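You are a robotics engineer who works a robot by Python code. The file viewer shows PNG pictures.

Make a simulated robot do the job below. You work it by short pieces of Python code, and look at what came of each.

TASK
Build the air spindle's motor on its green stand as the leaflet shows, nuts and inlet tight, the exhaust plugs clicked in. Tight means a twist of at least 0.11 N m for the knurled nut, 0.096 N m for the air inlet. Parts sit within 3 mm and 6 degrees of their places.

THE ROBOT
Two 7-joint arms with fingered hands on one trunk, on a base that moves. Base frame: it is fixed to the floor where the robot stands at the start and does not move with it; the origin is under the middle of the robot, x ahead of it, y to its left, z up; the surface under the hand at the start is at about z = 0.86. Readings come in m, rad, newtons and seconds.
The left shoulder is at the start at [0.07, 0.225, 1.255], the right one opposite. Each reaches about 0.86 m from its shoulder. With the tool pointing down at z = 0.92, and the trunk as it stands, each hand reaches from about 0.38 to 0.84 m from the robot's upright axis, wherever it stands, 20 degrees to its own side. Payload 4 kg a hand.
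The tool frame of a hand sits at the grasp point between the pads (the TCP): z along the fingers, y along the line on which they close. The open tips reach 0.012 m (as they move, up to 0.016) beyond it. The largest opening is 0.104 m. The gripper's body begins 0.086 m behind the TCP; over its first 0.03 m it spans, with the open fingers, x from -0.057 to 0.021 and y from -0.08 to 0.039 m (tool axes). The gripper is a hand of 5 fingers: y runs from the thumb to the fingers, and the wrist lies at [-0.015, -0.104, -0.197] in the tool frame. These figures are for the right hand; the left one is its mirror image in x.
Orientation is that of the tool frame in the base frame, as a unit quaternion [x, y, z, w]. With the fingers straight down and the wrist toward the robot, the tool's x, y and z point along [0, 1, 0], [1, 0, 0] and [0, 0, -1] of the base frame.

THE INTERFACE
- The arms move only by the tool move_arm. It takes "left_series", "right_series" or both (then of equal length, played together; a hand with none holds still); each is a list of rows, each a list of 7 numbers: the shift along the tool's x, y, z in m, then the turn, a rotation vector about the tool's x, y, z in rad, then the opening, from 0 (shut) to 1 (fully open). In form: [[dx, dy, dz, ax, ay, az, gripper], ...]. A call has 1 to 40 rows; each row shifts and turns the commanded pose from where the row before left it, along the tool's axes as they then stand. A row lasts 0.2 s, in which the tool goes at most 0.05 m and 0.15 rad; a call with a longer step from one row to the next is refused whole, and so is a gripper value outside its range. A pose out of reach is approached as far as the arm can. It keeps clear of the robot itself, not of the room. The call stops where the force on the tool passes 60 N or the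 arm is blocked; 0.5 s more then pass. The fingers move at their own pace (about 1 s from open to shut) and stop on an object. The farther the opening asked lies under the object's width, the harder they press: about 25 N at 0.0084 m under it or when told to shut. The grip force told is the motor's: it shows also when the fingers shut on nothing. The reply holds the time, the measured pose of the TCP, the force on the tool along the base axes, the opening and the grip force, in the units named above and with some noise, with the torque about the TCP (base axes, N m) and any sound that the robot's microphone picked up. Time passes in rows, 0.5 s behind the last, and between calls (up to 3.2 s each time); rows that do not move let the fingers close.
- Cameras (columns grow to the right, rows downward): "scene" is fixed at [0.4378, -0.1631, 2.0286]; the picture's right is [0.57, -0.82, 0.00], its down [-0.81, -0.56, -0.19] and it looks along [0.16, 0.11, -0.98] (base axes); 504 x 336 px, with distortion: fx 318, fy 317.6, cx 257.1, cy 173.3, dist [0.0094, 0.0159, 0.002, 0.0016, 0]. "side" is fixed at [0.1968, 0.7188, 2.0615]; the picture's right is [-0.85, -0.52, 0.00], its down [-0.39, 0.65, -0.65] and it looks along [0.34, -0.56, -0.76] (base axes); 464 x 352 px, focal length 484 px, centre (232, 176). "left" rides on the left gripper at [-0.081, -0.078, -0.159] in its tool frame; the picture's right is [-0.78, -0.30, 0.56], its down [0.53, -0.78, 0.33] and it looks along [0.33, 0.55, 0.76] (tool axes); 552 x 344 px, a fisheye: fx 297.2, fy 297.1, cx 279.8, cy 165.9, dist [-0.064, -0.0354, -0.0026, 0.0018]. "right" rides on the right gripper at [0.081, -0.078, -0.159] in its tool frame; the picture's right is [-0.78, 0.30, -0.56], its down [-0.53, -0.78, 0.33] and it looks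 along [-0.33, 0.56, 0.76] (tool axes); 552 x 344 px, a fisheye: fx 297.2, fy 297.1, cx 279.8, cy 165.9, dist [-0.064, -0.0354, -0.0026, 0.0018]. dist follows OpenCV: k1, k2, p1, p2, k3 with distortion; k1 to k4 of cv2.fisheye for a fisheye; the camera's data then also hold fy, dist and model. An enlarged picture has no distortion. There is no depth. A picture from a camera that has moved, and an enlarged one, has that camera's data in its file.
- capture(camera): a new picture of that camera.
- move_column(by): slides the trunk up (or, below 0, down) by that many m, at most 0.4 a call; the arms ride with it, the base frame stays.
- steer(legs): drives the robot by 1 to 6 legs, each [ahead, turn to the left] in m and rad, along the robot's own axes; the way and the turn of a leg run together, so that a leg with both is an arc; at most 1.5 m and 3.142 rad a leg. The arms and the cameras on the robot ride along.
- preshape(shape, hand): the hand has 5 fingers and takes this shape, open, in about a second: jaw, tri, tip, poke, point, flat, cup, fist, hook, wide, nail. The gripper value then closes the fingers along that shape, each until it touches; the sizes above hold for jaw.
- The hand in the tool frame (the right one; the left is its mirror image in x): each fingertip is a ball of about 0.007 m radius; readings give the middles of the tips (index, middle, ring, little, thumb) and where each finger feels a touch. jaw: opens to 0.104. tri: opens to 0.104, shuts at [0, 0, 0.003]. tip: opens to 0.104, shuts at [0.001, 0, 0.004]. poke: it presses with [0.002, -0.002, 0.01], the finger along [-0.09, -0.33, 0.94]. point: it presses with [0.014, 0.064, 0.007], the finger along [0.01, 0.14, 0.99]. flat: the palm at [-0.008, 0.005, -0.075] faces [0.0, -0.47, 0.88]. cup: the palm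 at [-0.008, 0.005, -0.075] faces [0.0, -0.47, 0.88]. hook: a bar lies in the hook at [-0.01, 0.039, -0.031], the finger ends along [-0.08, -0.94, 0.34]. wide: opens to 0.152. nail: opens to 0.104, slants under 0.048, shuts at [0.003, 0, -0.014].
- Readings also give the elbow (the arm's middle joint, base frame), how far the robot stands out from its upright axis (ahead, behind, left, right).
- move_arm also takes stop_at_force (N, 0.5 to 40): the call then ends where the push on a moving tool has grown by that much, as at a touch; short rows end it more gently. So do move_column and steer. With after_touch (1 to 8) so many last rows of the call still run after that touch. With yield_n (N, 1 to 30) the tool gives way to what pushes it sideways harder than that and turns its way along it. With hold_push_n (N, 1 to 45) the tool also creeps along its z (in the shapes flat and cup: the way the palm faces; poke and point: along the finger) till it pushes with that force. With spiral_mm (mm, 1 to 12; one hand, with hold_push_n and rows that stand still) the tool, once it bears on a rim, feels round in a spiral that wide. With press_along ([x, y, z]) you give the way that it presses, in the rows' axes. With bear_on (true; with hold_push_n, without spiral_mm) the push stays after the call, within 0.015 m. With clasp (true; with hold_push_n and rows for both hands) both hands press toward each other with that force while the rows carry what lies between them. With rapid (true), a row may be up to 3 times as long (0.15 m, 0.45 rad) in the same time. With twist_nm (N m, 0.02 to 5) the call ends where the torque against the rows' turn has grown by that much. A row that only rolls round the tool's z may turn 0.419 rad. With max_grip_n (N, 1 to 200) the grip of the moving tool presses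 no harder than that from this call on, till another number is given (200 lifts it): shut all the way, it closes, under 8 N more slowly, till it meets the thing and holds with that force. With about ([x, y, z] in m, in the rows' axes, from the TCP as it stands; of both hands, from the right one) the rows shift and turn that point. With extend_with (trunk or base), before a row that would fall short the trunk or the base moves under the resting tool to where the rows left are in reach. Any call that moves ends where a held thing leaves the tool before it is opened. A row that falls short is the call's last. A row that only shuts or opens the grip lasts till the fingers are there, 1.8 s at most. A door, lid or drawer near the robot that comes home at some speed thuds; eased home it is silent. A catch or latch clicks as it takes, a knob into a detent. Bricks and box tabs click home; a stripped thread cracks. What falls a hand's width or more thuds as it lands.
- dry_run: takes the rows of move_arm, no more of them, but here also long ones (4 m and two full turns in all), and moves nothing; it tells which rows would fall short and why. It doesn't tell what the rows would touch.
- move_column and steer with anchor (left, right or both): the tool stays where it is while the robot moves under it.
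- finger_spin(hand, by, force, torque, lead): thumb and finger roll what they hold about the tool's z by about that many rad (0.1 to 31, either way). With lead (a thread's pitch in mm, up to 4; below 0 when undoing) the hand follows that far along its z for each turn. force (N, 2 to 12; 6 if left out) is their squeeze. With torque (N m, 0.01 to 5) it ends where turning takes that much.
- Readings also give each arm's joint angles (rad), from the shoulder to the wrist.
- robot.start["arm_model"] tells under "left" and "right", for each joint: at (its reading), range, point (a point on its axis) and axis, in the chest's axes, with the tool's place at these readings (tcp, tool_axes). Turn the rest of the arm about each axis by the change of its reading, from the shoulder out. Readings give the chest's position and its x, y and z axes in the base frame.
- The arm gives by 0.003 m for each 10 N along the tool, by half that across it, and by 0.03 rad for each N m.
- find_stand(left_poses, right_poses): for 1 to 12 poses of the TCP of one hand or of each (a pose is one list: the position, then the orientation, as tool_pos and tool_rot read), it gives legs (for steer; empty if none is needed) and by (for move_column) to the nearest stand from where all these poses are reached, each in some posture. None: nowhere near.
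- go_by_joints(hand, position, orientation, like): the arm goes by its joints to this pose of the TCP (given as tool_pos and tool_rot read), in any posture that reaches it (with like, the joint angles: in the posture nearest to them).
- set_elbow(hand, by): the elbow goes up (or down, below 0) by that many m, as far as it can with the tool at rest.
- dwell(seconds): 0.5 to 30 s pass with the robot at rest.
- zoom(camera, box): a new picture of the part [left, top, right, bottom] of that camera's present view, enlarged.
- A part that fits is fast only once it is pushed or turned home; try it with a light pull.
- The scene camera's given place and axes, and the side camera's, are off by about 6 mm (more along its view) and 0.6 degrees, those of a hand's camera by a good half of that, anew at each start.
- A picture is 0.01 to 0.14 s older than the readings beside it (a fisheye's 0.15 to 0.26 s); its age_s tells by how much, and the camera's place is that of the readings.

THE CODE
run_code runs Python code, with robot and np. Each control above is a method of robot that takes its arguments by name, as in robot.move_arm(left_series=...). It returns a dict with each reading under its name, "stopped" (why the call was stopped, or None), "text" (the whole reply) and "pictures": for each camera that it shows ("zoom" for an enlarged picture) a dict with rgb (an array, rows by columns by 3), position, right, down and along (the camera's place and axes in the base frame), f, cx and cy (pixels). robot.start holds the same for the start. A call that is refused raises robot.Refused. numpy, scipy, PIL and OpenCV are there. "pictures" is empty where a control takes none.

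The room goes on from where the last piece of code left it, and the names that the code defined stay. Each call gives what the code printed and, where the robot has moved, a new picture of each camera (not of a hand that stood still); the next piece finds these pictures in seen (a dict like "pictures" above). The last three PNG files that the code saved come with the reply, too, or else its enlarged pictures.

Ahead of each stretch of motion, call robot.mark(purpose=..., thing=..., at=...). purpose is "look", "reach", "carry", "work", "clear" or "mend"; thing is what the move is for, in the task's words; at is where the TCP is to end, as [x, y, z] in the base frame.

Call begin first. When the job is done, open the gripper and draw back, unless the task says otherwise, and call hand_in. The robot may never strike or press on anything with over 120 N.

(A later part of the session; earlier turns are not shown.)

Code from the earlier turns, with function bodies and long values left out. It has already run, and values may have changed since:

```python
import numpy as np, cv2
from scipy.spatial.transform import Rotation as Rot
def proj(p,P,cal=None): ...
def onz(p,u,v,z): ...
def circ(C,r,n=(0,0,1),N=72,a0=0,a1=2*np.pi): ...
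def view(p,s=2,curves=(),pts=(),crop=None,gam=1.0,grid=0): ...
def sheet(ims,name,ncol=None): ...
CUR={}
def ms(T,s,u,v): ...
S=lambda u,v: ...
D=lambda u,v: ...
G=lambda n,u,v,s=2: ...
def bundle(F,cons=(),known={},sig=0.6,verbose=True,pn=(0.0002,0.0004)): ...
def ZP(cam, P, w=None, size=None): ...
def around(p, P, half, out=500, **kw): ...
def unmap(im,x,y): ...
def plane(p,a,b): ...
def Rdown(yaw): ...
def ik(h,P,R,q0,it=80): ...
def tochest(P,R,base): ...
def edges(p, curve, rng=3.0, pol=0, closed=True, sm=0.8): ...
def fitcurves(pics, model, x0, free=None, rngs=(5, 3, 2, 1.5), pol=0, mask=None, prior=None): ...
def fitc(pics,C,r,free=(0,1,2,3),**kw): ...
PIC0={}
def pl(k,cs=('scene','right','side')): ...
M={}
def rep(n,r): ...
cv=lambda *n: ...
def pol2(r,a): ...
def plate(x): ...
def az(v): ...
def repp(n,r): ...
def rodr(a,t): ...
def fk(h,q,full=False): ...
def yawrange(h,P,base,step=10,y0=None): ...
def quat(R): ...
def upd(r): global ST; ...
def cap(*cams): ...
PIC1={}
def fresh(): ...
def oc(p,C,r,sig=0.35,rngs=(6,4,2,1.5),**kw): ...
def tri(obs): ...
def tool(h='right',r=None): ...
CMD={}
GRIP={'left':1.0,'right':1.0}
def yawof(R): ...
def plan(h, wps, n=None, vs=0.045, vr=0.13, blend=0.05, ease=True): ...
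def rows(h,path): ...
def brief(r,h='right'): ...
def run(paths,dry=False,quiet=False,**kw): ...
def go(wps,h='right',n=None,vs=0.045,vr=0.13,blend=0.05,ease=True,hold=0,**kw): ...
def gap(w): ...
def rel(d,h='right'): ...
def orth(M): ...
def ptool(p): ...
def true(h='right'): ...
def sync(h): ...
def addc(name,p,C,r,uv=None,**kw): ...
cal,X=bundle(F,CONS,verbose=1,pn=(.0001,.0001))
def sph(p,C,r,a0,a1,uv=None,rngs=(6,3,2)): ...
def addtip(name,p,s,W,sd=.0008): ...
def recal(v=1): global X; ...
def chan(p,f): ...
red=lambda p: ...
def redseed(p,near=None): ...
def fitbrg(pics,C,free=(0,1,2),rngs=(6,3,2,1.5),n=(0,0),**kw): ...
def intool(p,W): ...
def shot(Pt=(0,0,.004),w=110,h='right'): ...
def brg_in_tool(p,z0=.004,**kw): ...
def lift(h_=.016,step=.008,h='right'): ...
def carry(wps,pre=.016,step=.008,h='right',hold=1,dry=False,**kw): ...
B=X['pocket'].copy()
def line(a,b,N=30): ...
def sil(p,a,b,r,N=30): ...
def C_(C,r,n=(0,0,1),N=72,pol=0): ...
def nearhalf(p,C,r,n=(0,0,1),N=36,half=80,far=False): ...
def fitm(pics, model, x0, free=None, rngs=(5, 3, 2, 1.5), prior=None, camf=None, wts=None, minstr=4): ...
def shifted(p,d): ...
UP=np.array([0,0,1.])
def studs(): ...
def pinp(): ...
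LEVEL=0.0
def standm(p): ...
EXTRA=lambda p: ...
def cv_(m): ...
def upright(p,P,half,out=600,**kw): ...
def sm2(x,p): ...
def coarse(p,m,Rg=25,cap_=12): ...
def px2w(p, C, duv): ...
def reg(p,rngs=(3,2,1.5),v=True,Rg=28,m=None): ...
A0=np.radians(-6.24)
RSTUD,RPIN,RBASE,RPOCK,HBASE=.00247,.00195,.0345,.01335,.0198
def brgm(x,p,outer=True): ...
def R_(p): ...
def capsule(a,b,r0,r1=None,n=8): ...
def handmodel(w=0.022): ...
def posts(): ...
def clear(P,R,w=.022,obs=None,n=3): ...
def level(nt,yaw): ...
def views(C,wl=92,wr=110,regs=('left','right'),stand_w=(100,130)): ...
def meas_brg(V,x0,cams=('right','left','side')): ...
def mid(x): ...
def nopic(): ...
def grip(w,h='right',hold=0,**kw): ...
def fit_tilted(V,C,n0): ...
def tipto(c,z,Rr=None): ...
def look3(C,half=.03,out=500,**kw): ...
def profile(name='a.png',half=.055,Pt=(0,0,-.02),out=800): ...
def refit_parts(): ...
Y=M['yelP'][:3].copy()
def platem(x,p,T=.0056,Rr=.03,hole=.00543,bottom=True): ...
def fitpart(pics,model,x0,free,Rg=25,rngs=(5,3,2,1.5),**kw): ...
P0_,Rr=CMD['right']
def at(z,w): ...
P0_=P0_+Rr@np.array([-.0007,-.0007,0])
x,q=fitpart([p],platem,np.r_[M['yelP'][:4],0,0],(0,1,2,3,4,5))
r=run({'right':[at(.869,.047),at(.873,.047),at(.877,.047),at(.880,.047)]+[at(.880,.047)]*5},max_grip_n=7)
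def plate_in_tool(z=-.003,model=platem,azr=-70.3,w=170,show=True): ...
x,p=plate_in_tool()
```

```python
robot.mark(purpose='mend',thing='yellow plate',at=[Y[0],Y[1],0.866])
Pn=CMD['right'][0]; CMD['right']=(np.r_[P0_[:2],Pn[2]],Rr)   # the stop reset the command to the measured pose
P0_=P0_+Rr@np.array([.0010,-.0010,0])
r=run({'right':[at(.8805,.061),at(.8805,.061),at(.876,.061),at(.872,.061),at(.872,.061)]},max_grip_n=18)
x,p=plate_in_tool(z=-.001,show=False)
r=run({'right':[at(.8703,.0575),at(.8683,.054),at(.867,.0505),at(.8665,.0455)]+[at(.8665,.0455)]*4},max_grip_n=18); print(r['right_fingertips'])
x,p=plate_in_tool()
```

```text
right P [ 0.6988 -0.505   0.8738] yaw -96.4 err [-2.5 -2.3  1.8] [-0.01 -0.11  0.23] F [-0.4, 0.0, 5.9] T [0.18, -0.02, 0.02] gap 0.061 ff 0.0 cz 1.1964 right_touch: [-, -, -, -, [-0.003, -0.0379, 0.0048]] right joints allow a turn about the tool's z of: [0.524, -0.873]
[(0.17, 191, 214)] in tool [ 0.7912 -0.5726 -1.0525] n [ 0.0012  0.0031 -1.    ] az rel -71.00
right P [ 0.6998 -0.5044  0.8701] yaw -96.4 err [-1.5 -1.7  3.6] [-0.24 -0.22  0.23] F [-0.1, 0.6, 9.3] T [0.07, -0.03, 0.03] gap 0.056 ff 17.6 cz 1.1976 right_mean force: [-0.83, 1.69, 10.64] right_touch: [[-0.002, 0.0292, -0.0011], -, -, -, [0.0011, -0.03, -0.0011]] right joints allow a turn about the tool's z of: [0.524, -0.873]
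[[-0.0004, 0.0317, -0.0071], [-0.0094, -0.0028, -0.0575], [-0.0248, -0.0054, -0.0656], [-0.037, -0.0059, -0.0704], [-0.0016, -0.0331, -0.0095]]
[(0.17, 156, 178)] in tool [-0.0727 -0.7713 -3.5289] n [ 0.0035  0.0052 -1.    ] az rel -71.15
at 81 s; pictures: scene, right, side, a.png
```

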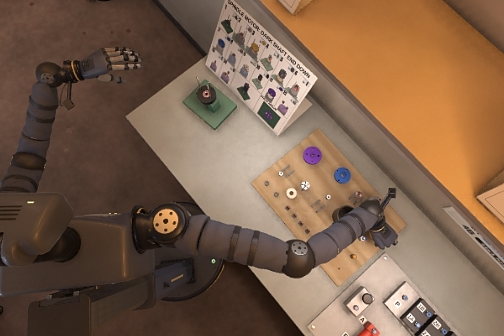

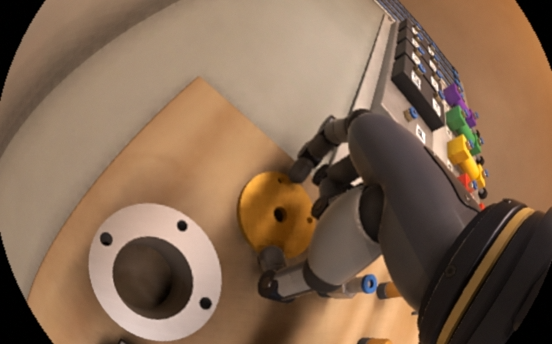

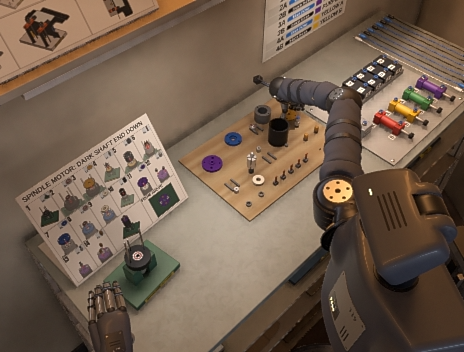

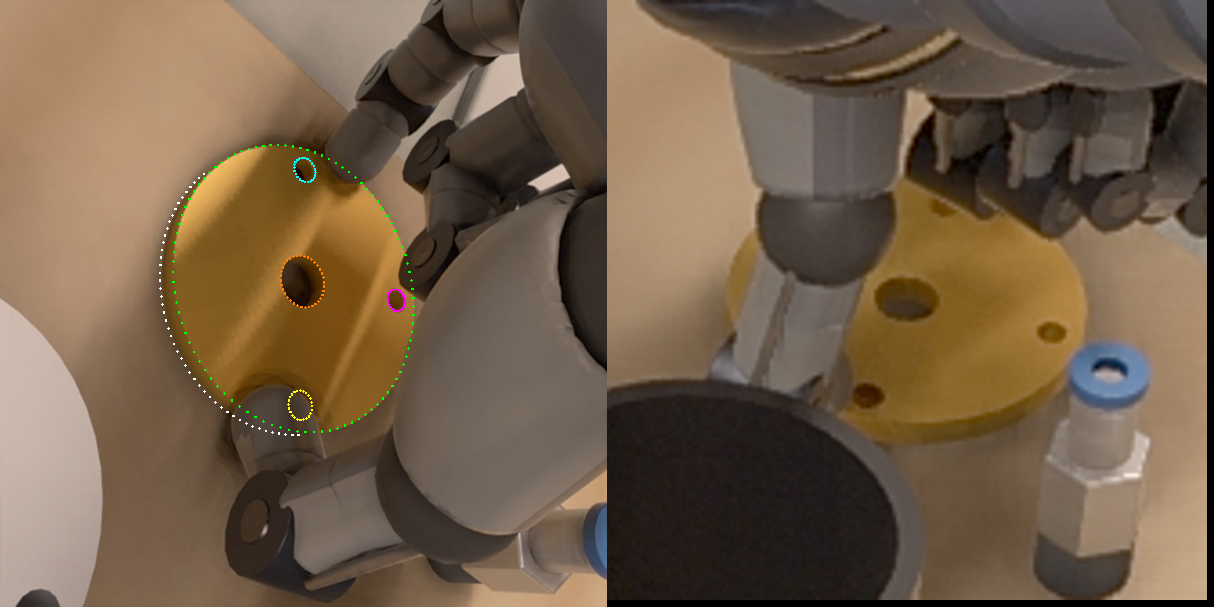

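```python
robot.mark(purpose='carry',thing='yellow plate',at=[Y[0],Y[1],0.88])
r=run({'right':[at(z,.0455) for z in(.868,.8695,.871,.873,.876,.879,.879,.879,.879)]},max_grip_n=14); print(r['right_fingertips'])
x,p=plate_in_tool()
```

```text
right P [ 0.7007 -0.5046  0.8792] yaw -96.4 err [-0.6 -1.9  0.2] [-0.23  0.01  0.23] F [-0.6, 0.0, -1.3] T [0.01, -0.05, 0.0] gap 0.056 ff 13.7 cz 1.1974 right_mean force: [0.11, 0.31, -1.33] right_touch: [[-0.0011, 0.0284, -0.001], -, -, -, [0.0022, -0.0304, -0.0009]] right joints allow a turn about the tool's z of: [0.524, -0.873]
[[0.0, 0.0306, -0.0075], [-0.0086, -0.0017, -0.0591], [-0.0252, -0.004, -0.066], [-0.0375, -0.0056, -0.0714], [0.0012, -0.0334, -0.0091]]
[(0.29, 143, 181)] in tool [ 0.9169 -0.2513 -3.1841] n [-0.0069  0.0132 -0.9999] az rel -72.11
at 83 s; pictures: scene, right, side, a.png
```

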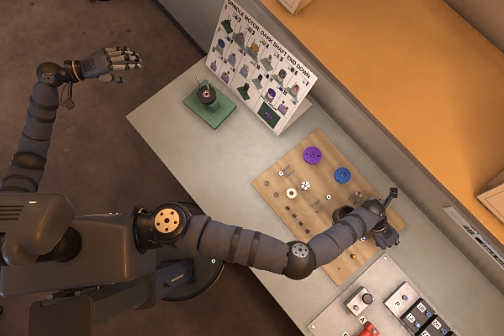

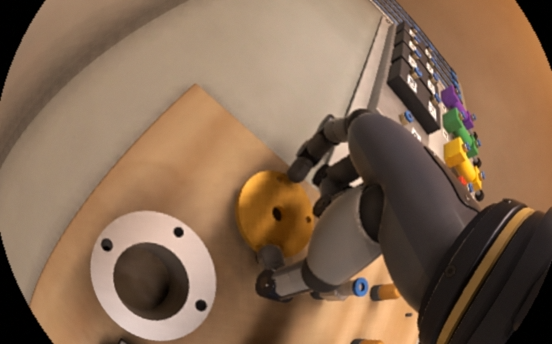

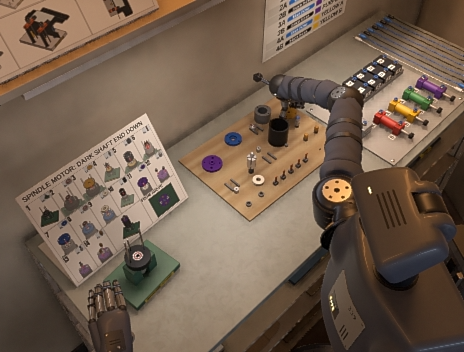

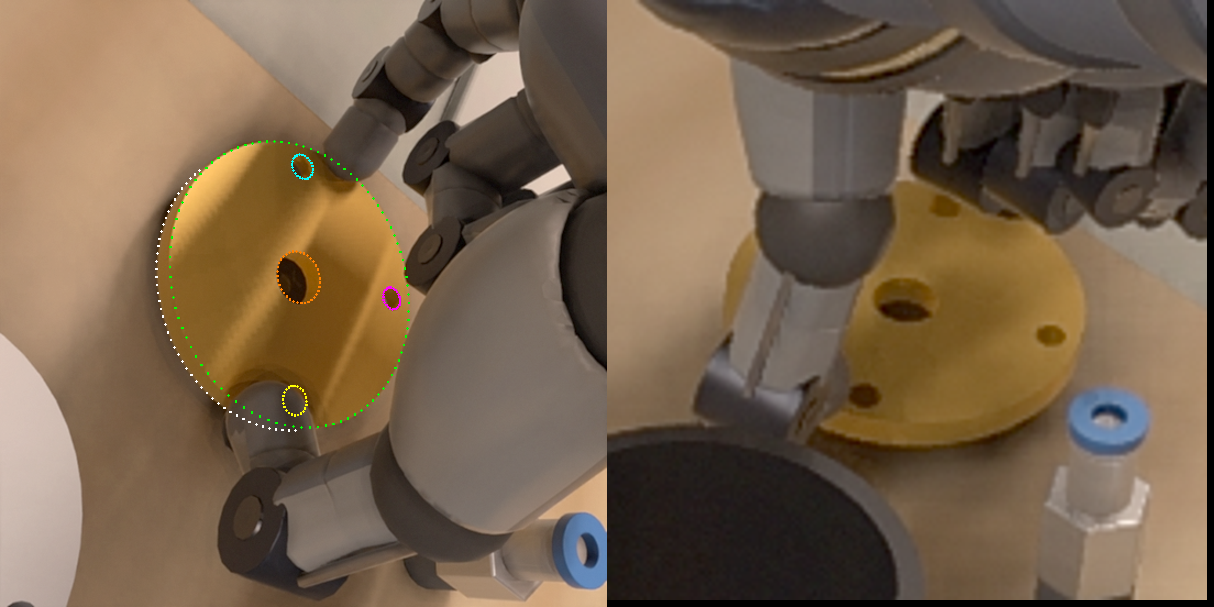

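```python
r=upd(robot.dwell(seconds=1.5)); brief(r)
x,p=plate_in_tool(azr=-72,show=False); nopic()
```

```text
right P [ 0.7008 -0.5047  0.8779] yaw -96.4 err [-0.5 -2.  -1.1] [-0.23  0.01  0.23] F [-0.5, -0.1, -0.8] T [0.0, -0.03, 0.0] gap 0.056 ff 14.2 cz 1.1974 right_mean force: [0.0, -0.07, -1.24] right_touch: [[-0.0006, 0.0287, -0.0011], -, -, -, [0.0017, -0.03, -0.001]]
[(0.28, 151, 181)] in tool [ 0.9397 -0.2559 -3.2201] n [-0.0068  0.0139 -0.9999] az rel -72.08
at 85 s; pictures: scene, side, a.png
```

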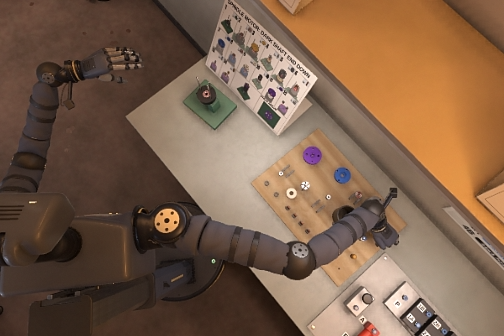

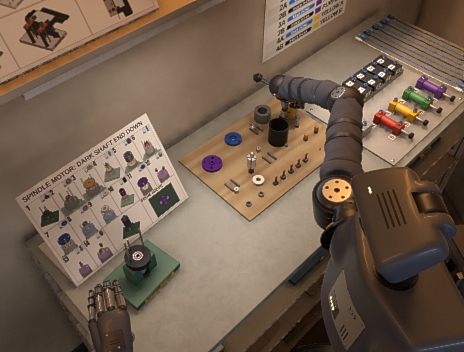

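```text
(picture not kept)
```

```python
def part_pose(x):
    n=np.r_[x[4:6],1.];n/=np.linalg.norm(n); e1=pol2(1,x[3]);e1=e1-n*(e1@n);e1/=np.linalg.norm(e1); return x[:3].copy(),np.array([e1,np.cross(n,e1),n]).T
def grasp_of(x,p): P,R=ptool(p); C,Rp=part_pose(x); return R.T@(C-P),R.T@Rp
def tool_for(Gt,C,a): Rp=Rot.from_euler('z',a).as_matrix(); R=Rp@Gt[1].T; return np.array(C)-R@Gt[0],R
HST=.0965
Gy=grasp_of(x,p); Pt,Rt=tool_for(Gy,B+UP*(HST+.0056+.006),A0); print(Pt,yawof(Rt))
w_=[(rel([0,0,.13]),None),([.68,-.25,1.04],Rdown(-40)),([.71,.12,1.095],Rdown(45)),(Pt+UP*.022,Rt),(Pt,Rt)]
carry(w_,dry=True,vs=.04,vr=.12)
robot.mark(purpose='carry',thing='yellow plate',at=list(Pt-UP*.06))
r=carry(w_,vs=.04,vr=.12,hold=2); print(r['right_joint angles'])
def meas(model,x0,free=range(6),wr=190,wl=110,cams=('right','left','side'),show=True,half=.04,rngs=(6,4,3,2,1.5),**kw):
    V=views(np.array(x0[:3]),wr=wr,wl=wl); pp=[V[c] for c in cams]
    x,q=fitpart(pp,model,x0,free,rngs=rngs,**kw); print(q,'C-B',np.round((x[:3]-B)*1e3,2),'daz %.2f'%((np.degrees(x[3]-A0)+180)%360-180),'tilt',np.round(np.degrees(x[4:6]),2))
    if show: sheet([around(V['right'],x[:3],half,560,curves=cv_(model(x,V['right'])),gam=.6),upright(V['left'],x[:3],half,560,curves=cv_(model(x,V['left'])),gam=.55),around(V['side'],x[:3],half*1.1,560,curves=cv_(model(x,V['side'])),gam=.55)],'a.png')
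    else: nopic()
    return x,V
x,V=meas(platem,np.r_[B+UP*(HST+.0116),A0,0,0])
```

```text
[0.75   0.2831 1.0698] 65.84439385739623
every row is in reach
right fingertips at the last pose, as now bent (base frame): [[0.758, 0.31, 1.075], [0.753, 0.275, 1.126], [0.767, 0.267, 1.133], [0.777, 0.26, 1.138], [0.733, 0.251, 1.076]]
right P [0.7478 0.279  1.0672] yaw 66.1 err [-2.2 -4.1 -2.6] [-0.18 -0.22  0.25] F [0.3, 0.0, -0.5] T [-0.01, 0.06, 0.0] gap 0.0556 ff 14.1 cz 1.198 right_mean force: [0.16, -0.13, -1.31] right_touch: [[-0.0023, 0.0294, -0.0015], -, -, -, [0.0009, -0.0295, -0.0018]] right joints allow a turn about the tool's z of: [2.967, -2.967]
[1.124, 1.187, -0.813, 1.878, 1.381, -1.295, 0.18]
reg right [-0.75  1.39 -0.58] along 0.4 [(0.25, 173, 199)]
reg left [ 5.1   0.28 -1.73] along 4.3 [(0.27, 248, 290)]
[(0.56, 109, 171), (0.14, 167, 172), (0.33, 163, 196)] C-B [ -2.34  -3.42 104.14] daz 0.87 tilt [-2.12  0.37]
at 92 s; pictures: scene, right, side, a.png
```

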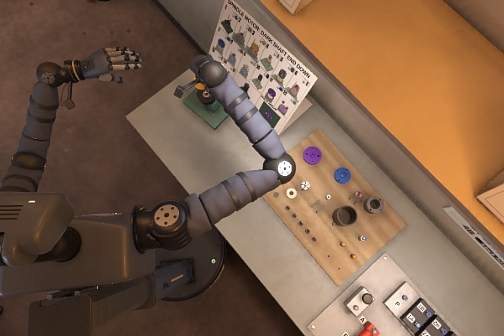

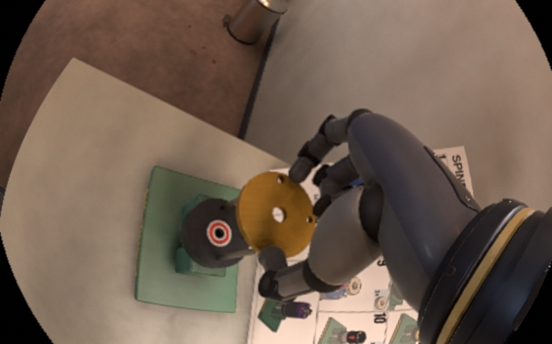

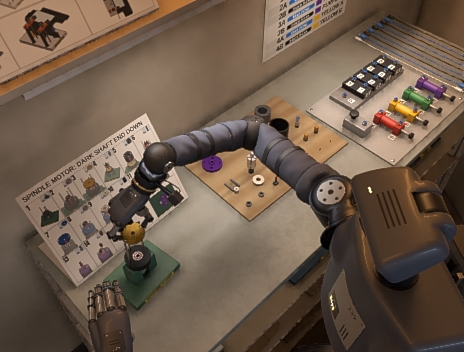

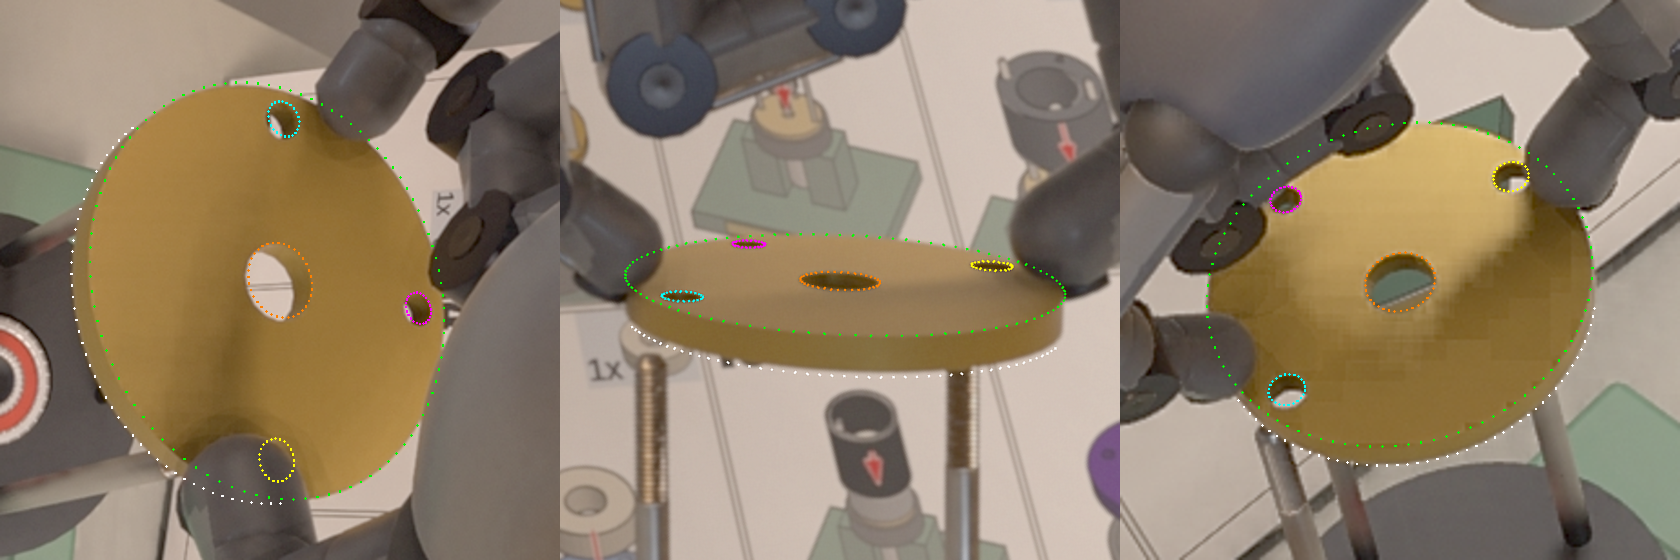

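```python
TY=.005
ym=lambda x,p:platem(x,p,T=TY)
def standm(p):
    o=[]
    for s in studs():
        if LEVEL<.07: o+=sil(p,s+UP*(LEVEL+.003),s+UP*.075,RSTUD)
        if LEVEL<.085: o+=sil(p,s+UP*max(.08,LEVEL+.002),s+UP*.094,.00235,10)
    if LEVEL<.04: o+=sil(p,pinp()+UP*(LEVEL+.003),pinp()+UP*.05,RPIN,20)
    if LEVEL==0: o+=[C_(B,RBASE),C_(B,RPOCK)]
    else: o+=[nearhalf(p,B,RBASE)]
    o+=[nearhalf(p,B-UP*HBASE,RBASE)]
    return o+EXTRA(p)
def corrected(x,V,Ct,at_=None,lev=1.0):
    # commanded pose that brings the measured part pose x to centre Ct, azimuth at_, level
    C,Rp=part_pose(x); Rt=Rot.from_euler('z',x[3] if at_ is None else at_).as_matrix(); dR=Rot.from_rotvec(Rot.from_matrix(Rt@Rp.T).as_rotvec()*[lev,lev,1]).as_matrix()
    P,R=ptool(V['right']); Pn=np.array(Ct)+dR@(P-C)
    return CMD['right'][0]+(Pn-P),dR@CMD['right'][1]
def resync(V):
    # re-label the commanded pose with the registered true position (rows are relative, so nothing moves)
    CMD['right']=(ptool(V['right'])[0],CMD['right'][1])
x,q=fitm(list(V.values()),ym,x,rngs=(3,2,1.5)); print(q,(x[:3]-B)*1e3,np.degrees(x[3]-A0),np.degrees(x[4:6]))
resync(V)
Ct=B+UP*(HST+TY+.0025)
r=go([corrected(x,V,Ct,A0)],n=2,hold=2)
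x,V=meas(ym,np.r_[Ct,A0,0,0])
tipc=lambda p:[circ(s+UP*HST,.0016,N=12) for s in studs()]
sheet([upright(V['left'],Ct,.036,800,curves=tipc(0)+cv_(standm(V['left']))+[circ(s+UP*(x[2]-B[2]),.0028,N=16) for s in studs()],gam=.55),around(V['side'],Ct,.04,800,curves=tipc(0)+[circ(s+UP*(x[2]-B[2]),.0028,N=16) for s in studs()],gam=.55)],'a.png')
```

```text
[(0.71, 82, 164), (0.19, 212, 217), (0.24, 184, 198)] [ -2.4027  -3.3716 104.1744] 0.7978112250939838 [-2.063   0.3764]
right P [0.7493 0.2835 1.0676] yaw 65.3 err [-0.   0.1  2.4] [-0.18 -0.49  0.26] F [-0.3, 0.2, -0.4] T [0.03, 0.01, -0.02] gap 0.0556 ff 14.1 cz 1.198 right_mean force: [-0.08, 0.17, -0.93] right_touch: [[-0.002, 0.0301, -0.0012], -, -, -, [0.0017, -0.0303, -0.0009]] right joints allow a turn about the tool's z of: [3.142, -2.793]
reg right [-0.62  0.82 -1.11] along 0.9 [(0.23, 187, 205)]
reg left [ 5.08 -0.13 -1.66] along 4.5 [(0.3, 274, 324)]
[(0.29, 168, 186), (0.22, 206, 216), (0.3, 183, 193)] C-B [ -0.19   0.63 103.27] daz 0.32 tilt [-0.23  0.03]
at 93 s; pictures: scene, right, side, a.png
```

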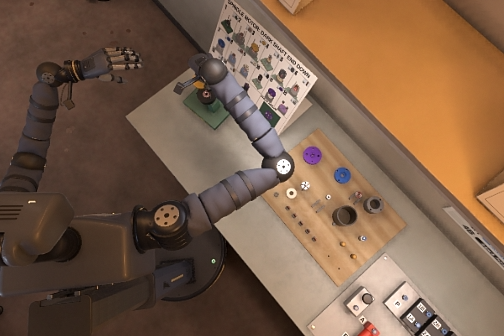

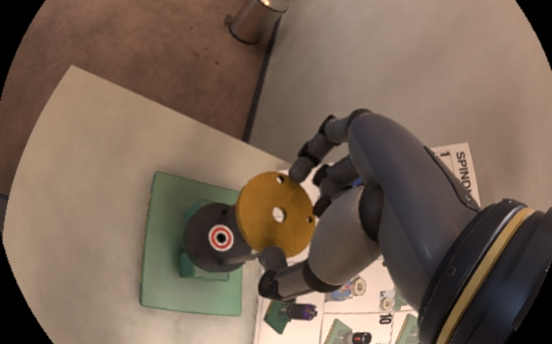

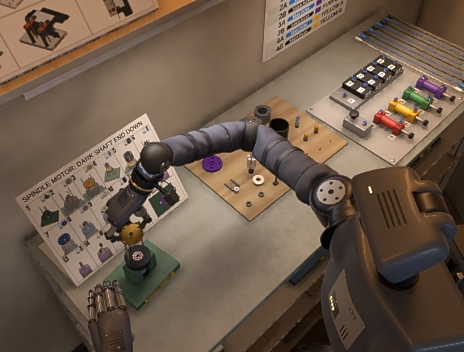

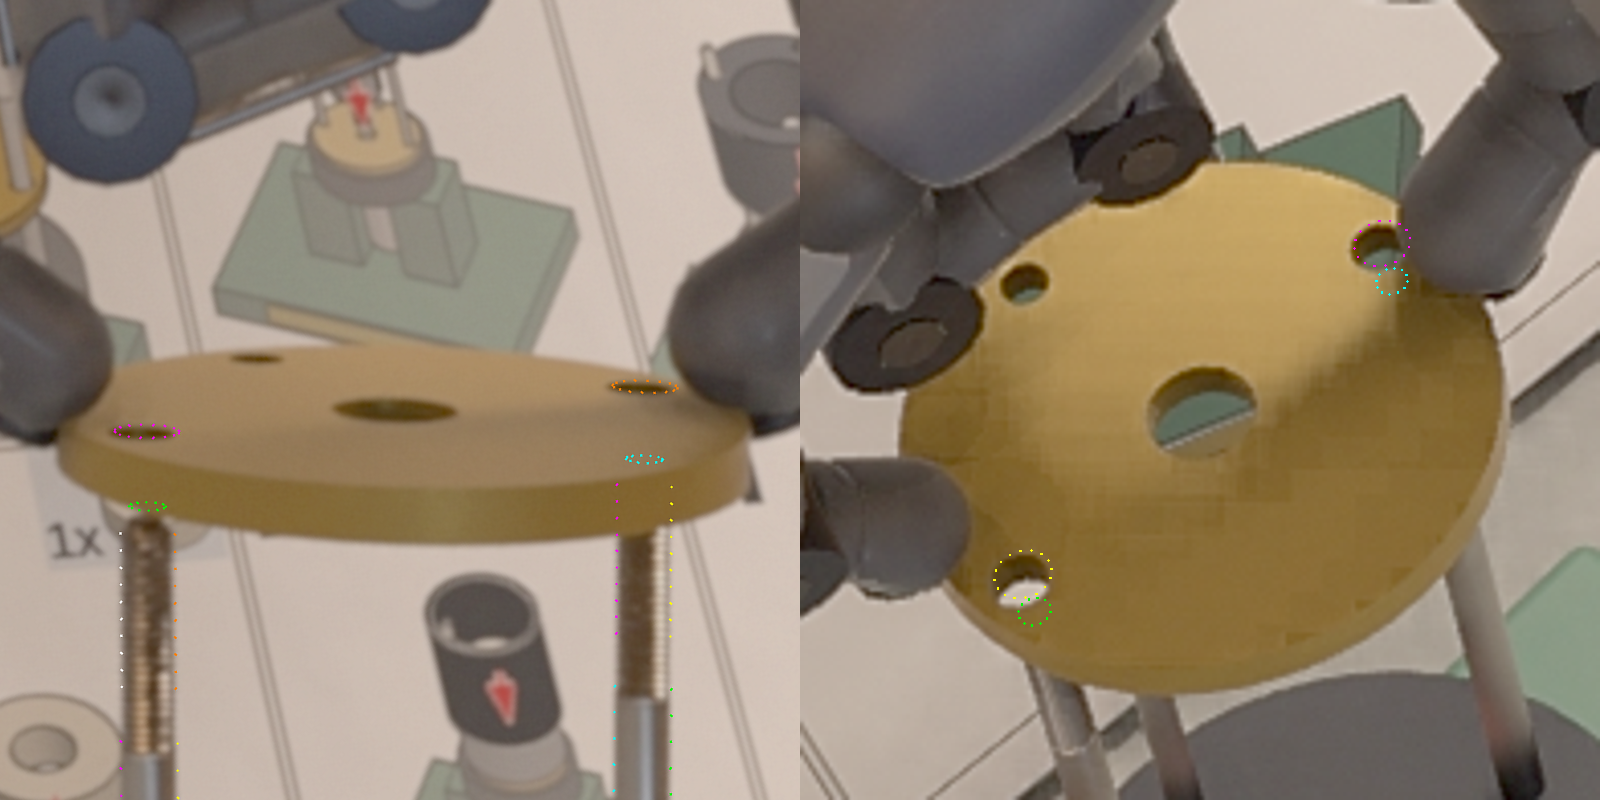

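```python
HST=.0953
def resync(V):
    P,R=ptool(V['right']); Rc=CMD['right'][1]
    CMD['right']=(P,Rot.from_rotvec(.7*Rot.from_matrix(R@Rc.T).as_rotvec()).as_matrix()@Rc)
resync(V)
Pc,Rc=corrected(x,V,B+UP*(HST+TY+.002),A0)
r=go([(Pc,Rc),(Pc-UP*.012,Rc)],vs=.002,blend=.0003,ease=False,stop_at_force=3)
if not r['stopped']: r=go([(Pc-UP*.041,Rc)],vs=.005,stop_at_force=3,hold=1)
x,V=meas(ym,np.r_[B+UP*(CMD['right'][0][2]-Pc[2]+HST+TY+.002),A0,0,0])
```

```text
right P [0.7501 0.2845 1.054 ] yaw 64.7 err [1.  1.  2.1] [ 0.13  0.26 -0.18] F [0.5, -0.3, -1.4] T [0.0, 0.02, -0.02] gap 0.0556 ff 14.0 cz 1.198 right_touch: [[-0.002, 0.0307, -0.0006], -, -, -, [0.0018, -0.0302, -0.0011]] right joints allow a turn about the tool's z of: [3.142, -2.793]
right P [0.7495 0.2838 1.0431] yaw 64.7 err [0. 0. 0.] [ 0.13  0.26 -0.18] F [-1.0, 0.7, -1.6] T [-0.01, -0.01, -0.02] gap 0.0555 ff 14.2 cz 1.198 right_touch: [[-0.0015, 0.0292, -0.0008], -, -, -, [0.0006, -0.0305, -0.001]] right joints allow a turn about the tool's z of: [2.967, -2.967] stopped in row 5 (right hand): the force on the tool changed by as much as was asked; the commanded pose now lies on the row's line, as far along as the tool got
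reg right [ 0.35 -0.34 -0.88] along 0.9 [(0.28, 139, 174)]
reg left [ 5.14  0.18 -1.88] along 4.4 [(0.27, 251, 299)]
[(0.33, 154, 178), (0.25, 179, 194), (0.53, 110, 179)] C-B [ 0.23  0.49 79.76] daz -0.11 tilt [-0.23 -0.35]
at 96 s; pictures: scene, right, side, a.png
```

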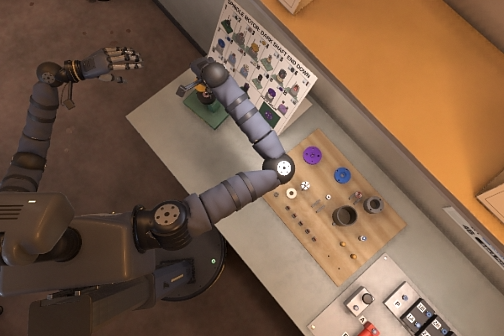

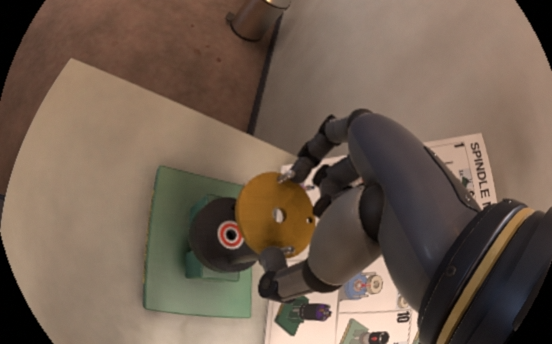

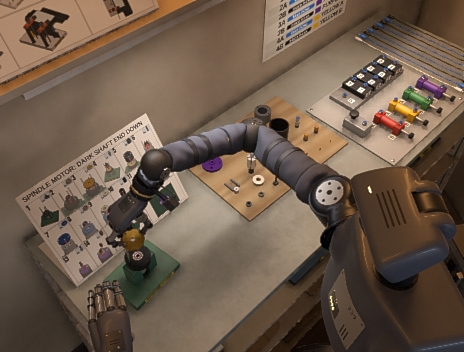

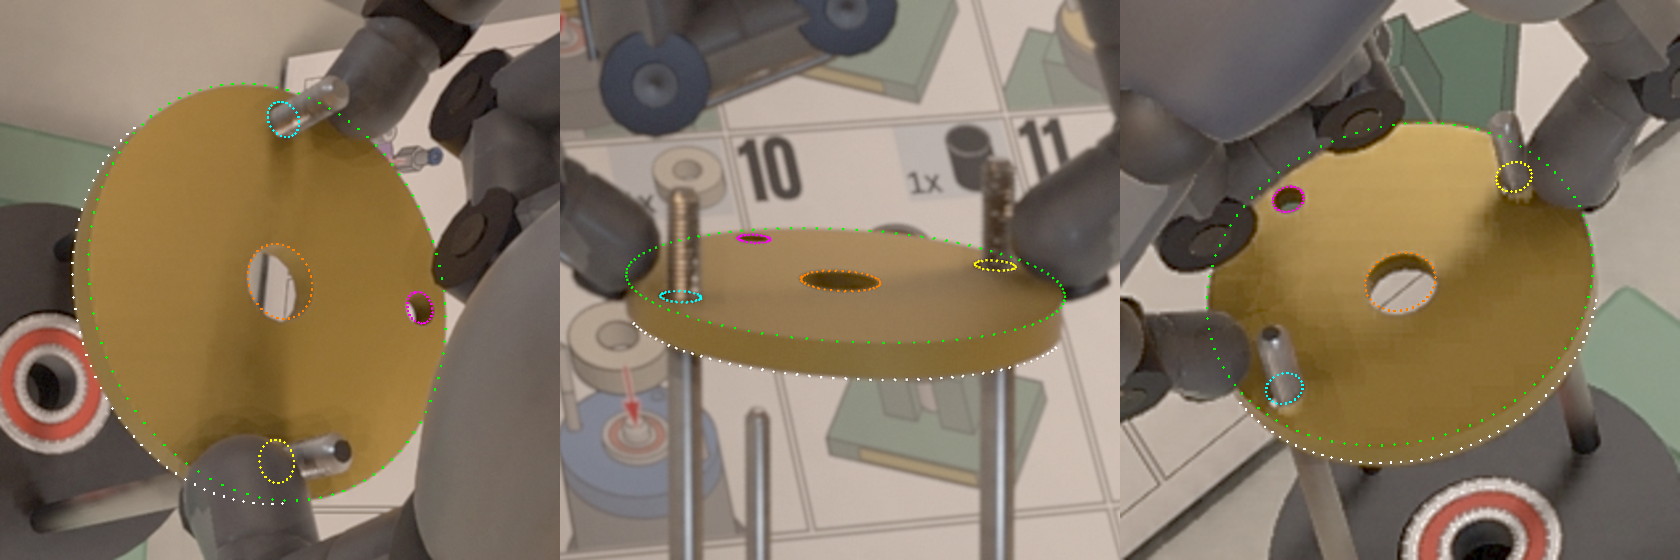

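```python
resync(V)
Pc,Rc=corrected(x,V,np.r_[B[:2],x[2]-.001],A0)
r=go([(Pc,Rc),(Pc-UP*.032,Rc)],vs=.004,blend=.0003,ease=False,stop_at_force=4,hold=1)
x,V=meas(ym,np.r_[B[:2],x[2]-.001+CMD['right'][0][2]-Pc[2],A0,0,0])
```

```text
right P [0.7492 0.2829 1.0092] yaw 64.8 err [-0.4 -1.   1. ] [-0.25  0.08 -0.11] F [2.2, -0.7, -0.5] T [0.01, -0.01, 0.05] gap 0.0552 ff 14.0 cz 1.198 right_touch: [[-0.0008, 0.0297, -0.0013], -, -, -, [0.0027, -0.0307, -0.0006]] right joints allow a turn about the tool's z of: [2.967, -2.967]
reg right [-0.11 -0.34 -0.53] along 0.3 [(0.37, 120, 150)]
reg left [ 4.73  0.01 -1.6 ] along 4.1 [(0.34, 227, 258)]
[(0.28, 153, 170), (0.24, 182, 198), (0.22, 169, 184)] C-B [-0.51  0.28 46.99] daz -0.04 tilt [-0.46  0.97]
at 99 s; pictures: scene, right, side, a.png
```

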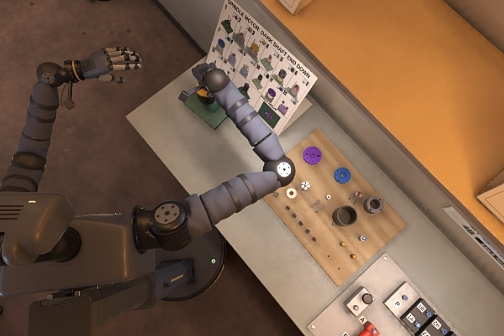

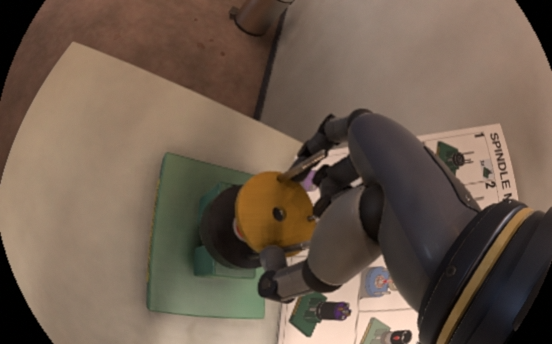

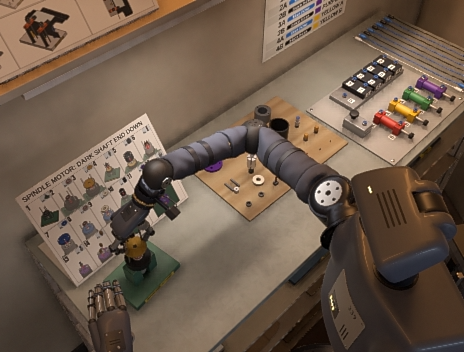

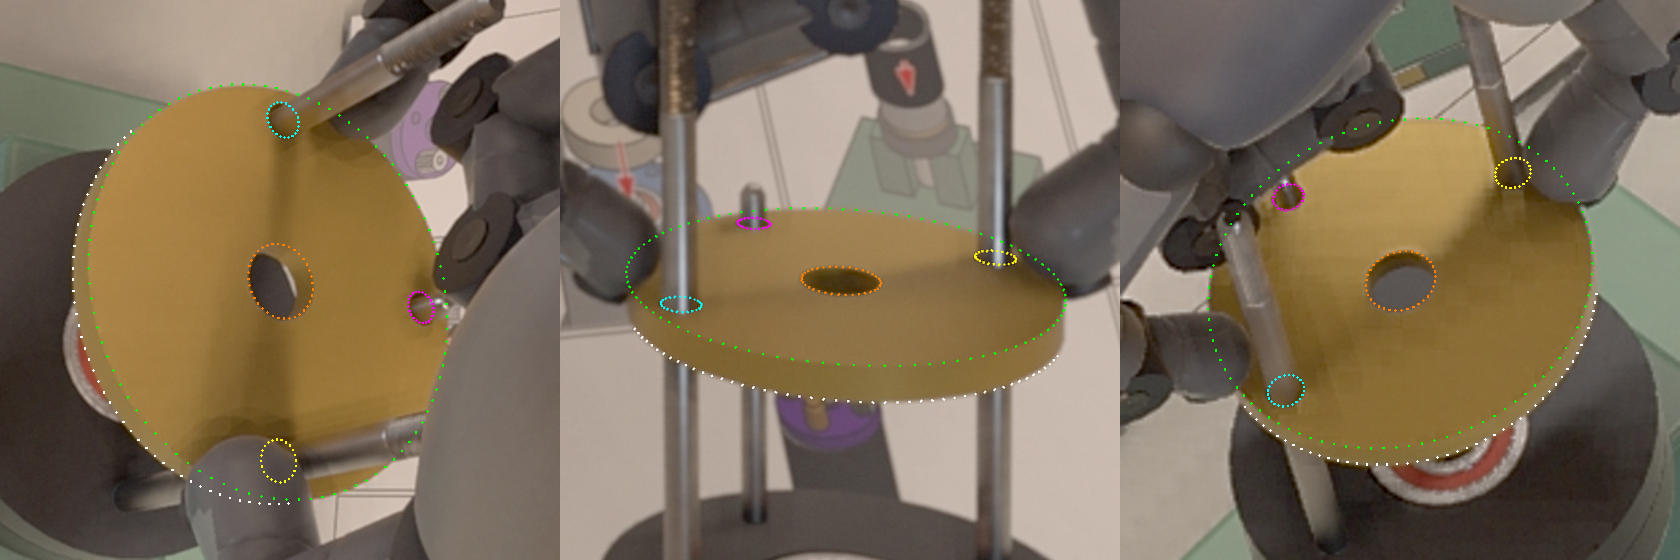

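```python
r=go([(rel([.001,-.0003,-.007]),None)],vs=.004,ease=False,stop_at_force=4)
robot.mark(purpose='clear',thing='yellow plate',at=list(CMD['right'][0]))
r=grip(.064,hold=2)
V=look3(B+UP*.02,half=.045,out=450,wr=170,wl=110)
```

```text
right P [0.7495 0.2839 1.0028] yaw 64.7 err [-1.1  0.3  1.6] [-0.25  0.08 -0.22] F [0.0, 0.0, -0.3] T [0.0, 0.0, 0.03] gap 0.0552 ff 13.8 cz 1.198 right_touch: [[-0.0006, 0.0299, -0.0007], -, -, -, [0.0018, -0.0296, -0.0014]] right joints allow a turn about the tool's z of: [2.967, -2.967]
right P [0.7486 0.2836 1.0034] yaw 64.7 err [-2.   0.   2.2] [-0.25  0.08 -0.22] F [-0.5, -0.9, 0.4] T [-0.01, 0.01, -0.01] gap 0.0644 ff 0.1 cz 1.198 right_mean force: [0.34, -0.15, -0.21] right joints allow a turn about the tool's z of: [2.967, -2.967]
reg right [-0.35  0.3  -0.72] along 0.5 [(0.33, 182, 223)]
reg left [ 5.13 -0.05 -1.77] along 4.5 [(0.31, 209, 230)]
at 102 s; pictures: scene, right, side, a.png
```

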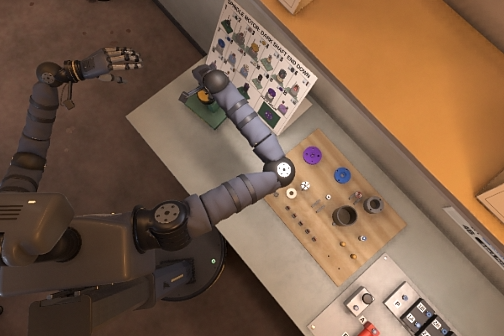

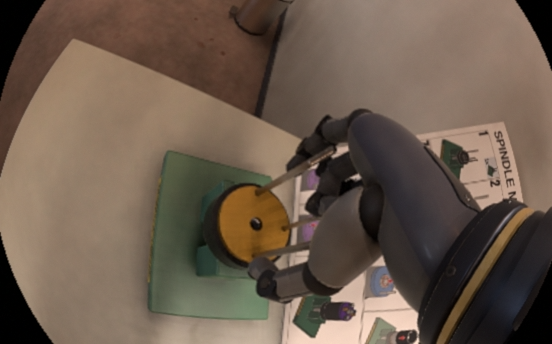

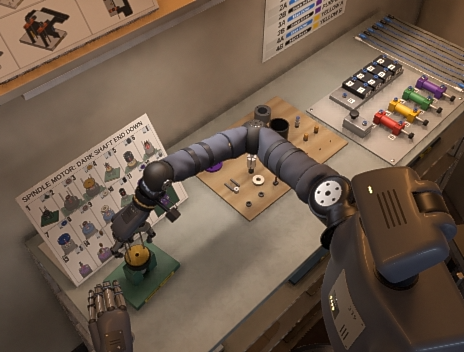

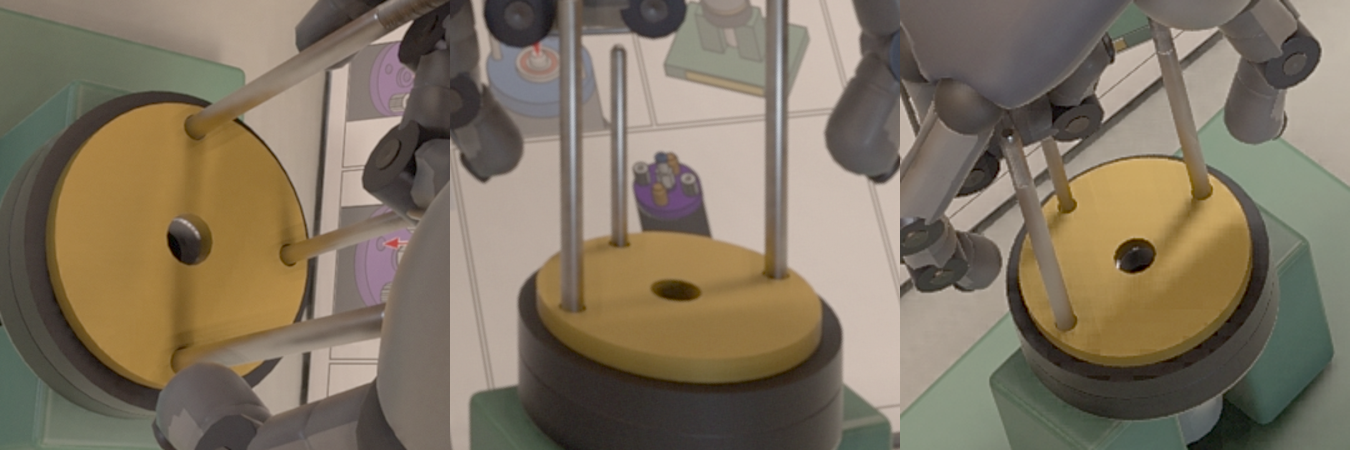

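```python
x,q=fitpart(list(V.values()),ym,np.r_[B+UP*TY,A0,0,0],range(6)); print(q,(x[:3]-B)*1e3,np.degrees(x[4:6])); LEVEL=.005
pr=[PIC0['rotor']['scene'],PIC1['rotor']['side'],PIC0['rotor']['right']]
def rotorm(x,p,full=True):
    # x: body top centre, slot azimuth, tilt, radius, length, shaft height, slot half width
    n=np.r_[x[4:6],1.];n/=np.linalg.norm(n); C=x[:3]; e1=pol2(1,x[3]);e1=e1-n*(e1@n);e1/=np.linalg.norm(e1);e2=np.cross(n,e1)
    Rr,L,hs,hw=x[6:10] if len(x)>6 else ROT
    o=[]
    for k in range(5):
        a=k*2*np.pi/5; u=np.cos(a)*e1+np.sin(a)*e2; v=np.cross(n,u)
        for s in(1,-1): o.append((line(C+u*.0075+s*v*hw,C+u*.014+s*v*hw,8),False,0))
        th=np.linspace(a+.2,a+2*np.pi/5-.2,12); o.append((C+Rr*(np.outer(np.cos(th),e1)+np.outer(np.sin(th),e2)),False,0))
    if full: o+=sil(p,C-n*.003,C-n*(L-.003),Rr,16)+sil(p,C+n*.004,C+n*(hs-.003),.005,8)+[nearhalf(p,C-n*L,Rr,n,20,60),C_(C+n*hs,.003,n,16)]
    return o
C=tri([S(481,526),(PIC0['rotor']['right'],*proj(PIC0['rotor']['right'],X['rotor']-UP*.0195))])[0]; C=X['rotor']-UP*.0195
best=[]
for a in range(0,72,8):
    x0=np.r_[C,np.radians(a),0,0,.0152,.04,.0195,.0018]; xx,q=fitm(pr[:1],lambda x,p:rotorm(x,p,False),x0,free=(0,1,3),rngs=(3,2,1.5)); best.append((q[0][1],xx))
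x0=max(best,key=lambda b:b[0])[1]
xr,q=fitm(pr,rotorm,x0,rngs=(5,3,2,1.5)); print(q,xr[:3],np.degrees(xr[3:6]),xr[6:]*1e3)
ROT=xr[6:10].copy()
sheet([around(p,xr[:3]-UP*.015,.04,480,curves=cv_(rotorm(xr,p)),gam=.8) for p in pr],'a.png')
```

```text
[(0.15, 166, 185), (0.16, 219, 225), (0.15, 217, 226)] [-0.0143 -0.0511  5.1068] [0.0928 0.0216]
[(0.31, 191, 210), (0.25, 171, 204), (0.33, 137, 192)] [ 0.6806 -0.1967  0.9405] [38.5177 -0.1126  0.4173] [14.5367 40.5614 20.0349  1.942 ]
at 102 s; pictures: a.png
```

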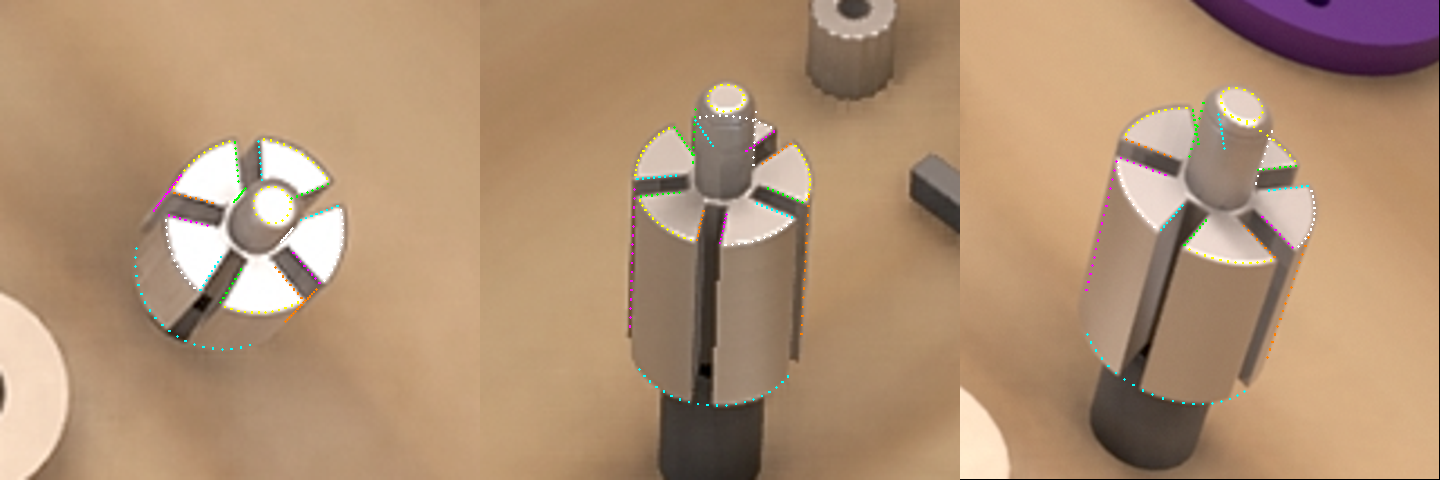

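```python
HM3=handmodel(.003); HM3['thumb']=(HM3['thumb'][0]-[0,.0015,0]*np.minimum(1,np.arange(len(HM3['thumb'][0]))/7)[:,None],HM3['thumb'][1])
Hc=np.vstack([c for c,r in HM3.values()]);Hr=np.concatenate([r for c,r in HM3.values()])
def clr(P,R,obs):
    W=P+Hc@R.T; m=1
    for s,h,rs in obs:
        dr=np.linalg.norm(W[:,:2]-s[:2],axis=1)-rs; dz=W[:,2]-s[2]-h
        m=min(m,(np.where(dz>0,np.hypot(np.maximum(dr,0),dz),dr)-Hr).min())
    return m
def Rlean(yaw,lam): return Rdown(yaw)@rodr(np.array([0,1.,0]),np.radians(-lam))   # +lam: the hand leans toward its +x
print(Rlean(0,30)@[0,0,-1])
OB=[(studs()[0],HST,.0025),(studs()[1],HST,.0025),(B,.066,.005),(B,.046,.03)]
for a in range(0,360,12):
    yaw=(a+90+50)%180-50; row=[]
    for lam in(-20,-10,0,15,30,45):
        R=Rlean(yaw,lam); best=-20
        for d in np.arange(-12,26,2):
            G_=B+pol2(.0107,np.radians(a))+UP*(.046+.040-.0035-d/1e3)
            if clr(G_-R@[0,0,.004],R,OB)<.0015: break
            best=d
        row.append(int(best))
    print(a,yaw,row)
```

```text
[0.    0.5   0.866]
0 90 [-6, -8, -10, -12, -20, -20]
12 102 [-12, -12, -20, -20, -20, -20]
24 114 [-20, -20, -20, -20, -20, -20]
36 126 [-20, -20, -20, -20, -20, -12]
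48 -42 [-12, -20, -20, -20, -20, -20]
60 -30 [8, 14, 14, -20, -20, -20]
72 -18 [10, 14, 14, 14, 20, -12]
84 -6 [12, 14, 14, 14, 18, 16]
96 6 [14, 14, 14, 14, 16, 14]
108 18 [14, 14, 14, -20, -20, -20]
120 30 [-20, -20, -20, -20, -20, -20]
132 42 [-20, -20, -20, -20, -20, -20]
144 54 [-20, -20, -20, -20, -20, -20]
156 66 [-20, -12, -12, -12, -10, 24]
168 78 [-10, -8, -6, 14, 24, 24]
180 90 [-10, -8, -6, 2, 24, 24]
192 102 [-12, -12, -12, -10, -8, 24]
204 114 [-20, -20, -20, -20, -20, -20]
216 126 [-20, -20, -20, -20, -20, -20]
228 -42 [-20, -20, -20, 14, 12, 6]
240 -30 [14, 12, 14, 14, 12, 12]
252 -18 [14, 14, 14, 14, 12, 12]
264 -6 [16, 14, 14, 14, 12, 12]
276 6 [16, 14, 14, 14, 12, 12]
288 18 [-20, -12, 14, 14, 12, 12]
300 30 [-20, -20, -20, -20, 12, 12]
312 42 [-20, -20, -20, -20, -20, -6]
324 54 [-20, -20, -20, -20, -20, -20]
336 66 [-10, -10, -12, -12, -12, -20]
348 78 [16, -2, -6, -10, -12, -20]
at 102 s; pictures: none, as the robot has not moved
```

```python
resync(V)
RC0=xr[:3].copy(); TCPZ=RC0[2]+.012+.004
robot.mark(purpose='clear',thing='yellow plate',at=[.75,.284,1.085])
Pn,Rn=CMD['right']
w_=[(Pn+UP*.085,Rn),([.70,0.05,1.06],Rdown(30)),([RC0[0],RC0[1],TCPZ+.04],Rdown(12.5))]
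robot.mark(purpose='reach',thing='rotor',at=[RC0[0],RC0[1],TCPZ])
r=go(w_,blend=.012,vs=.04)
r=upd(robot.preshape(shape='tip',hand='right')); GRIP['right']=1.0
r=run({'right':[(rel([0,0,-dz]),CMD['right'][1],gap(.024)) for dz in(.004,.010,.016,.019,.019,.019)]}); print(r['right_fingertips'])
fresh(); p=ZP('right',RC0,w=120)
x,q=fitpart([p],rotorm,xr[:6],(0,1,2,3)); print(q,'in tool',intool(p,x[:3])*1e3,'az',np.degrees(x[3]),x[:3])
P,R=ptool(p); tips=[P+R@np.array(t) for t in r['right_fingertips']]
view(p,1.1,curves=cv_(rotorm(x,p)),pts=[tips[0],tips[4]],gam=.7).save('a.png')
```

```text
right P [ 0.6805 -0.197   0.9987] yaw 12.7 err [-0.1 -0.3  2.2] [0.07 0.09 0.16] F [0.0, -0.2, 0.1] T [0.02, 0.0, 0.0] gap 0.0644 ff 0.0 cz 1.2019 right joints allow a turn about the tool's z of: [2.618, -3.142]
right P [ 0.6806 -0.197   0.9778] yaw 12.7 err [ 0.  -0.3  0.3] [0.07 0.09 0.16] F [0.1, 0.6, 0.4] T [-0.01, 0.02, 0.0] gap 0.0257 ff 0.1 cz 1.1979 right_mean force: [-0.06, -0.25, -0.12] right joints allow a turn about the tool's z of: [0.0, -3.142]
[[0.0005, 0.0124, 0.0026], [-0.0089, -0.0039, -0.0482], [-0.0252, -0.0072, -0.0569], [-0.0361, -0.008, -0.0626], [0.0014, -0.015, 0.0009]]
[(0.46, 105, 154)] in tool [ 1.8892 -2.9051 32.9421] az 39.27508029354973 [ 0.6787 -0.1955  0.9445]
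at 108 s; pictures: scene, right, side, a.png
```

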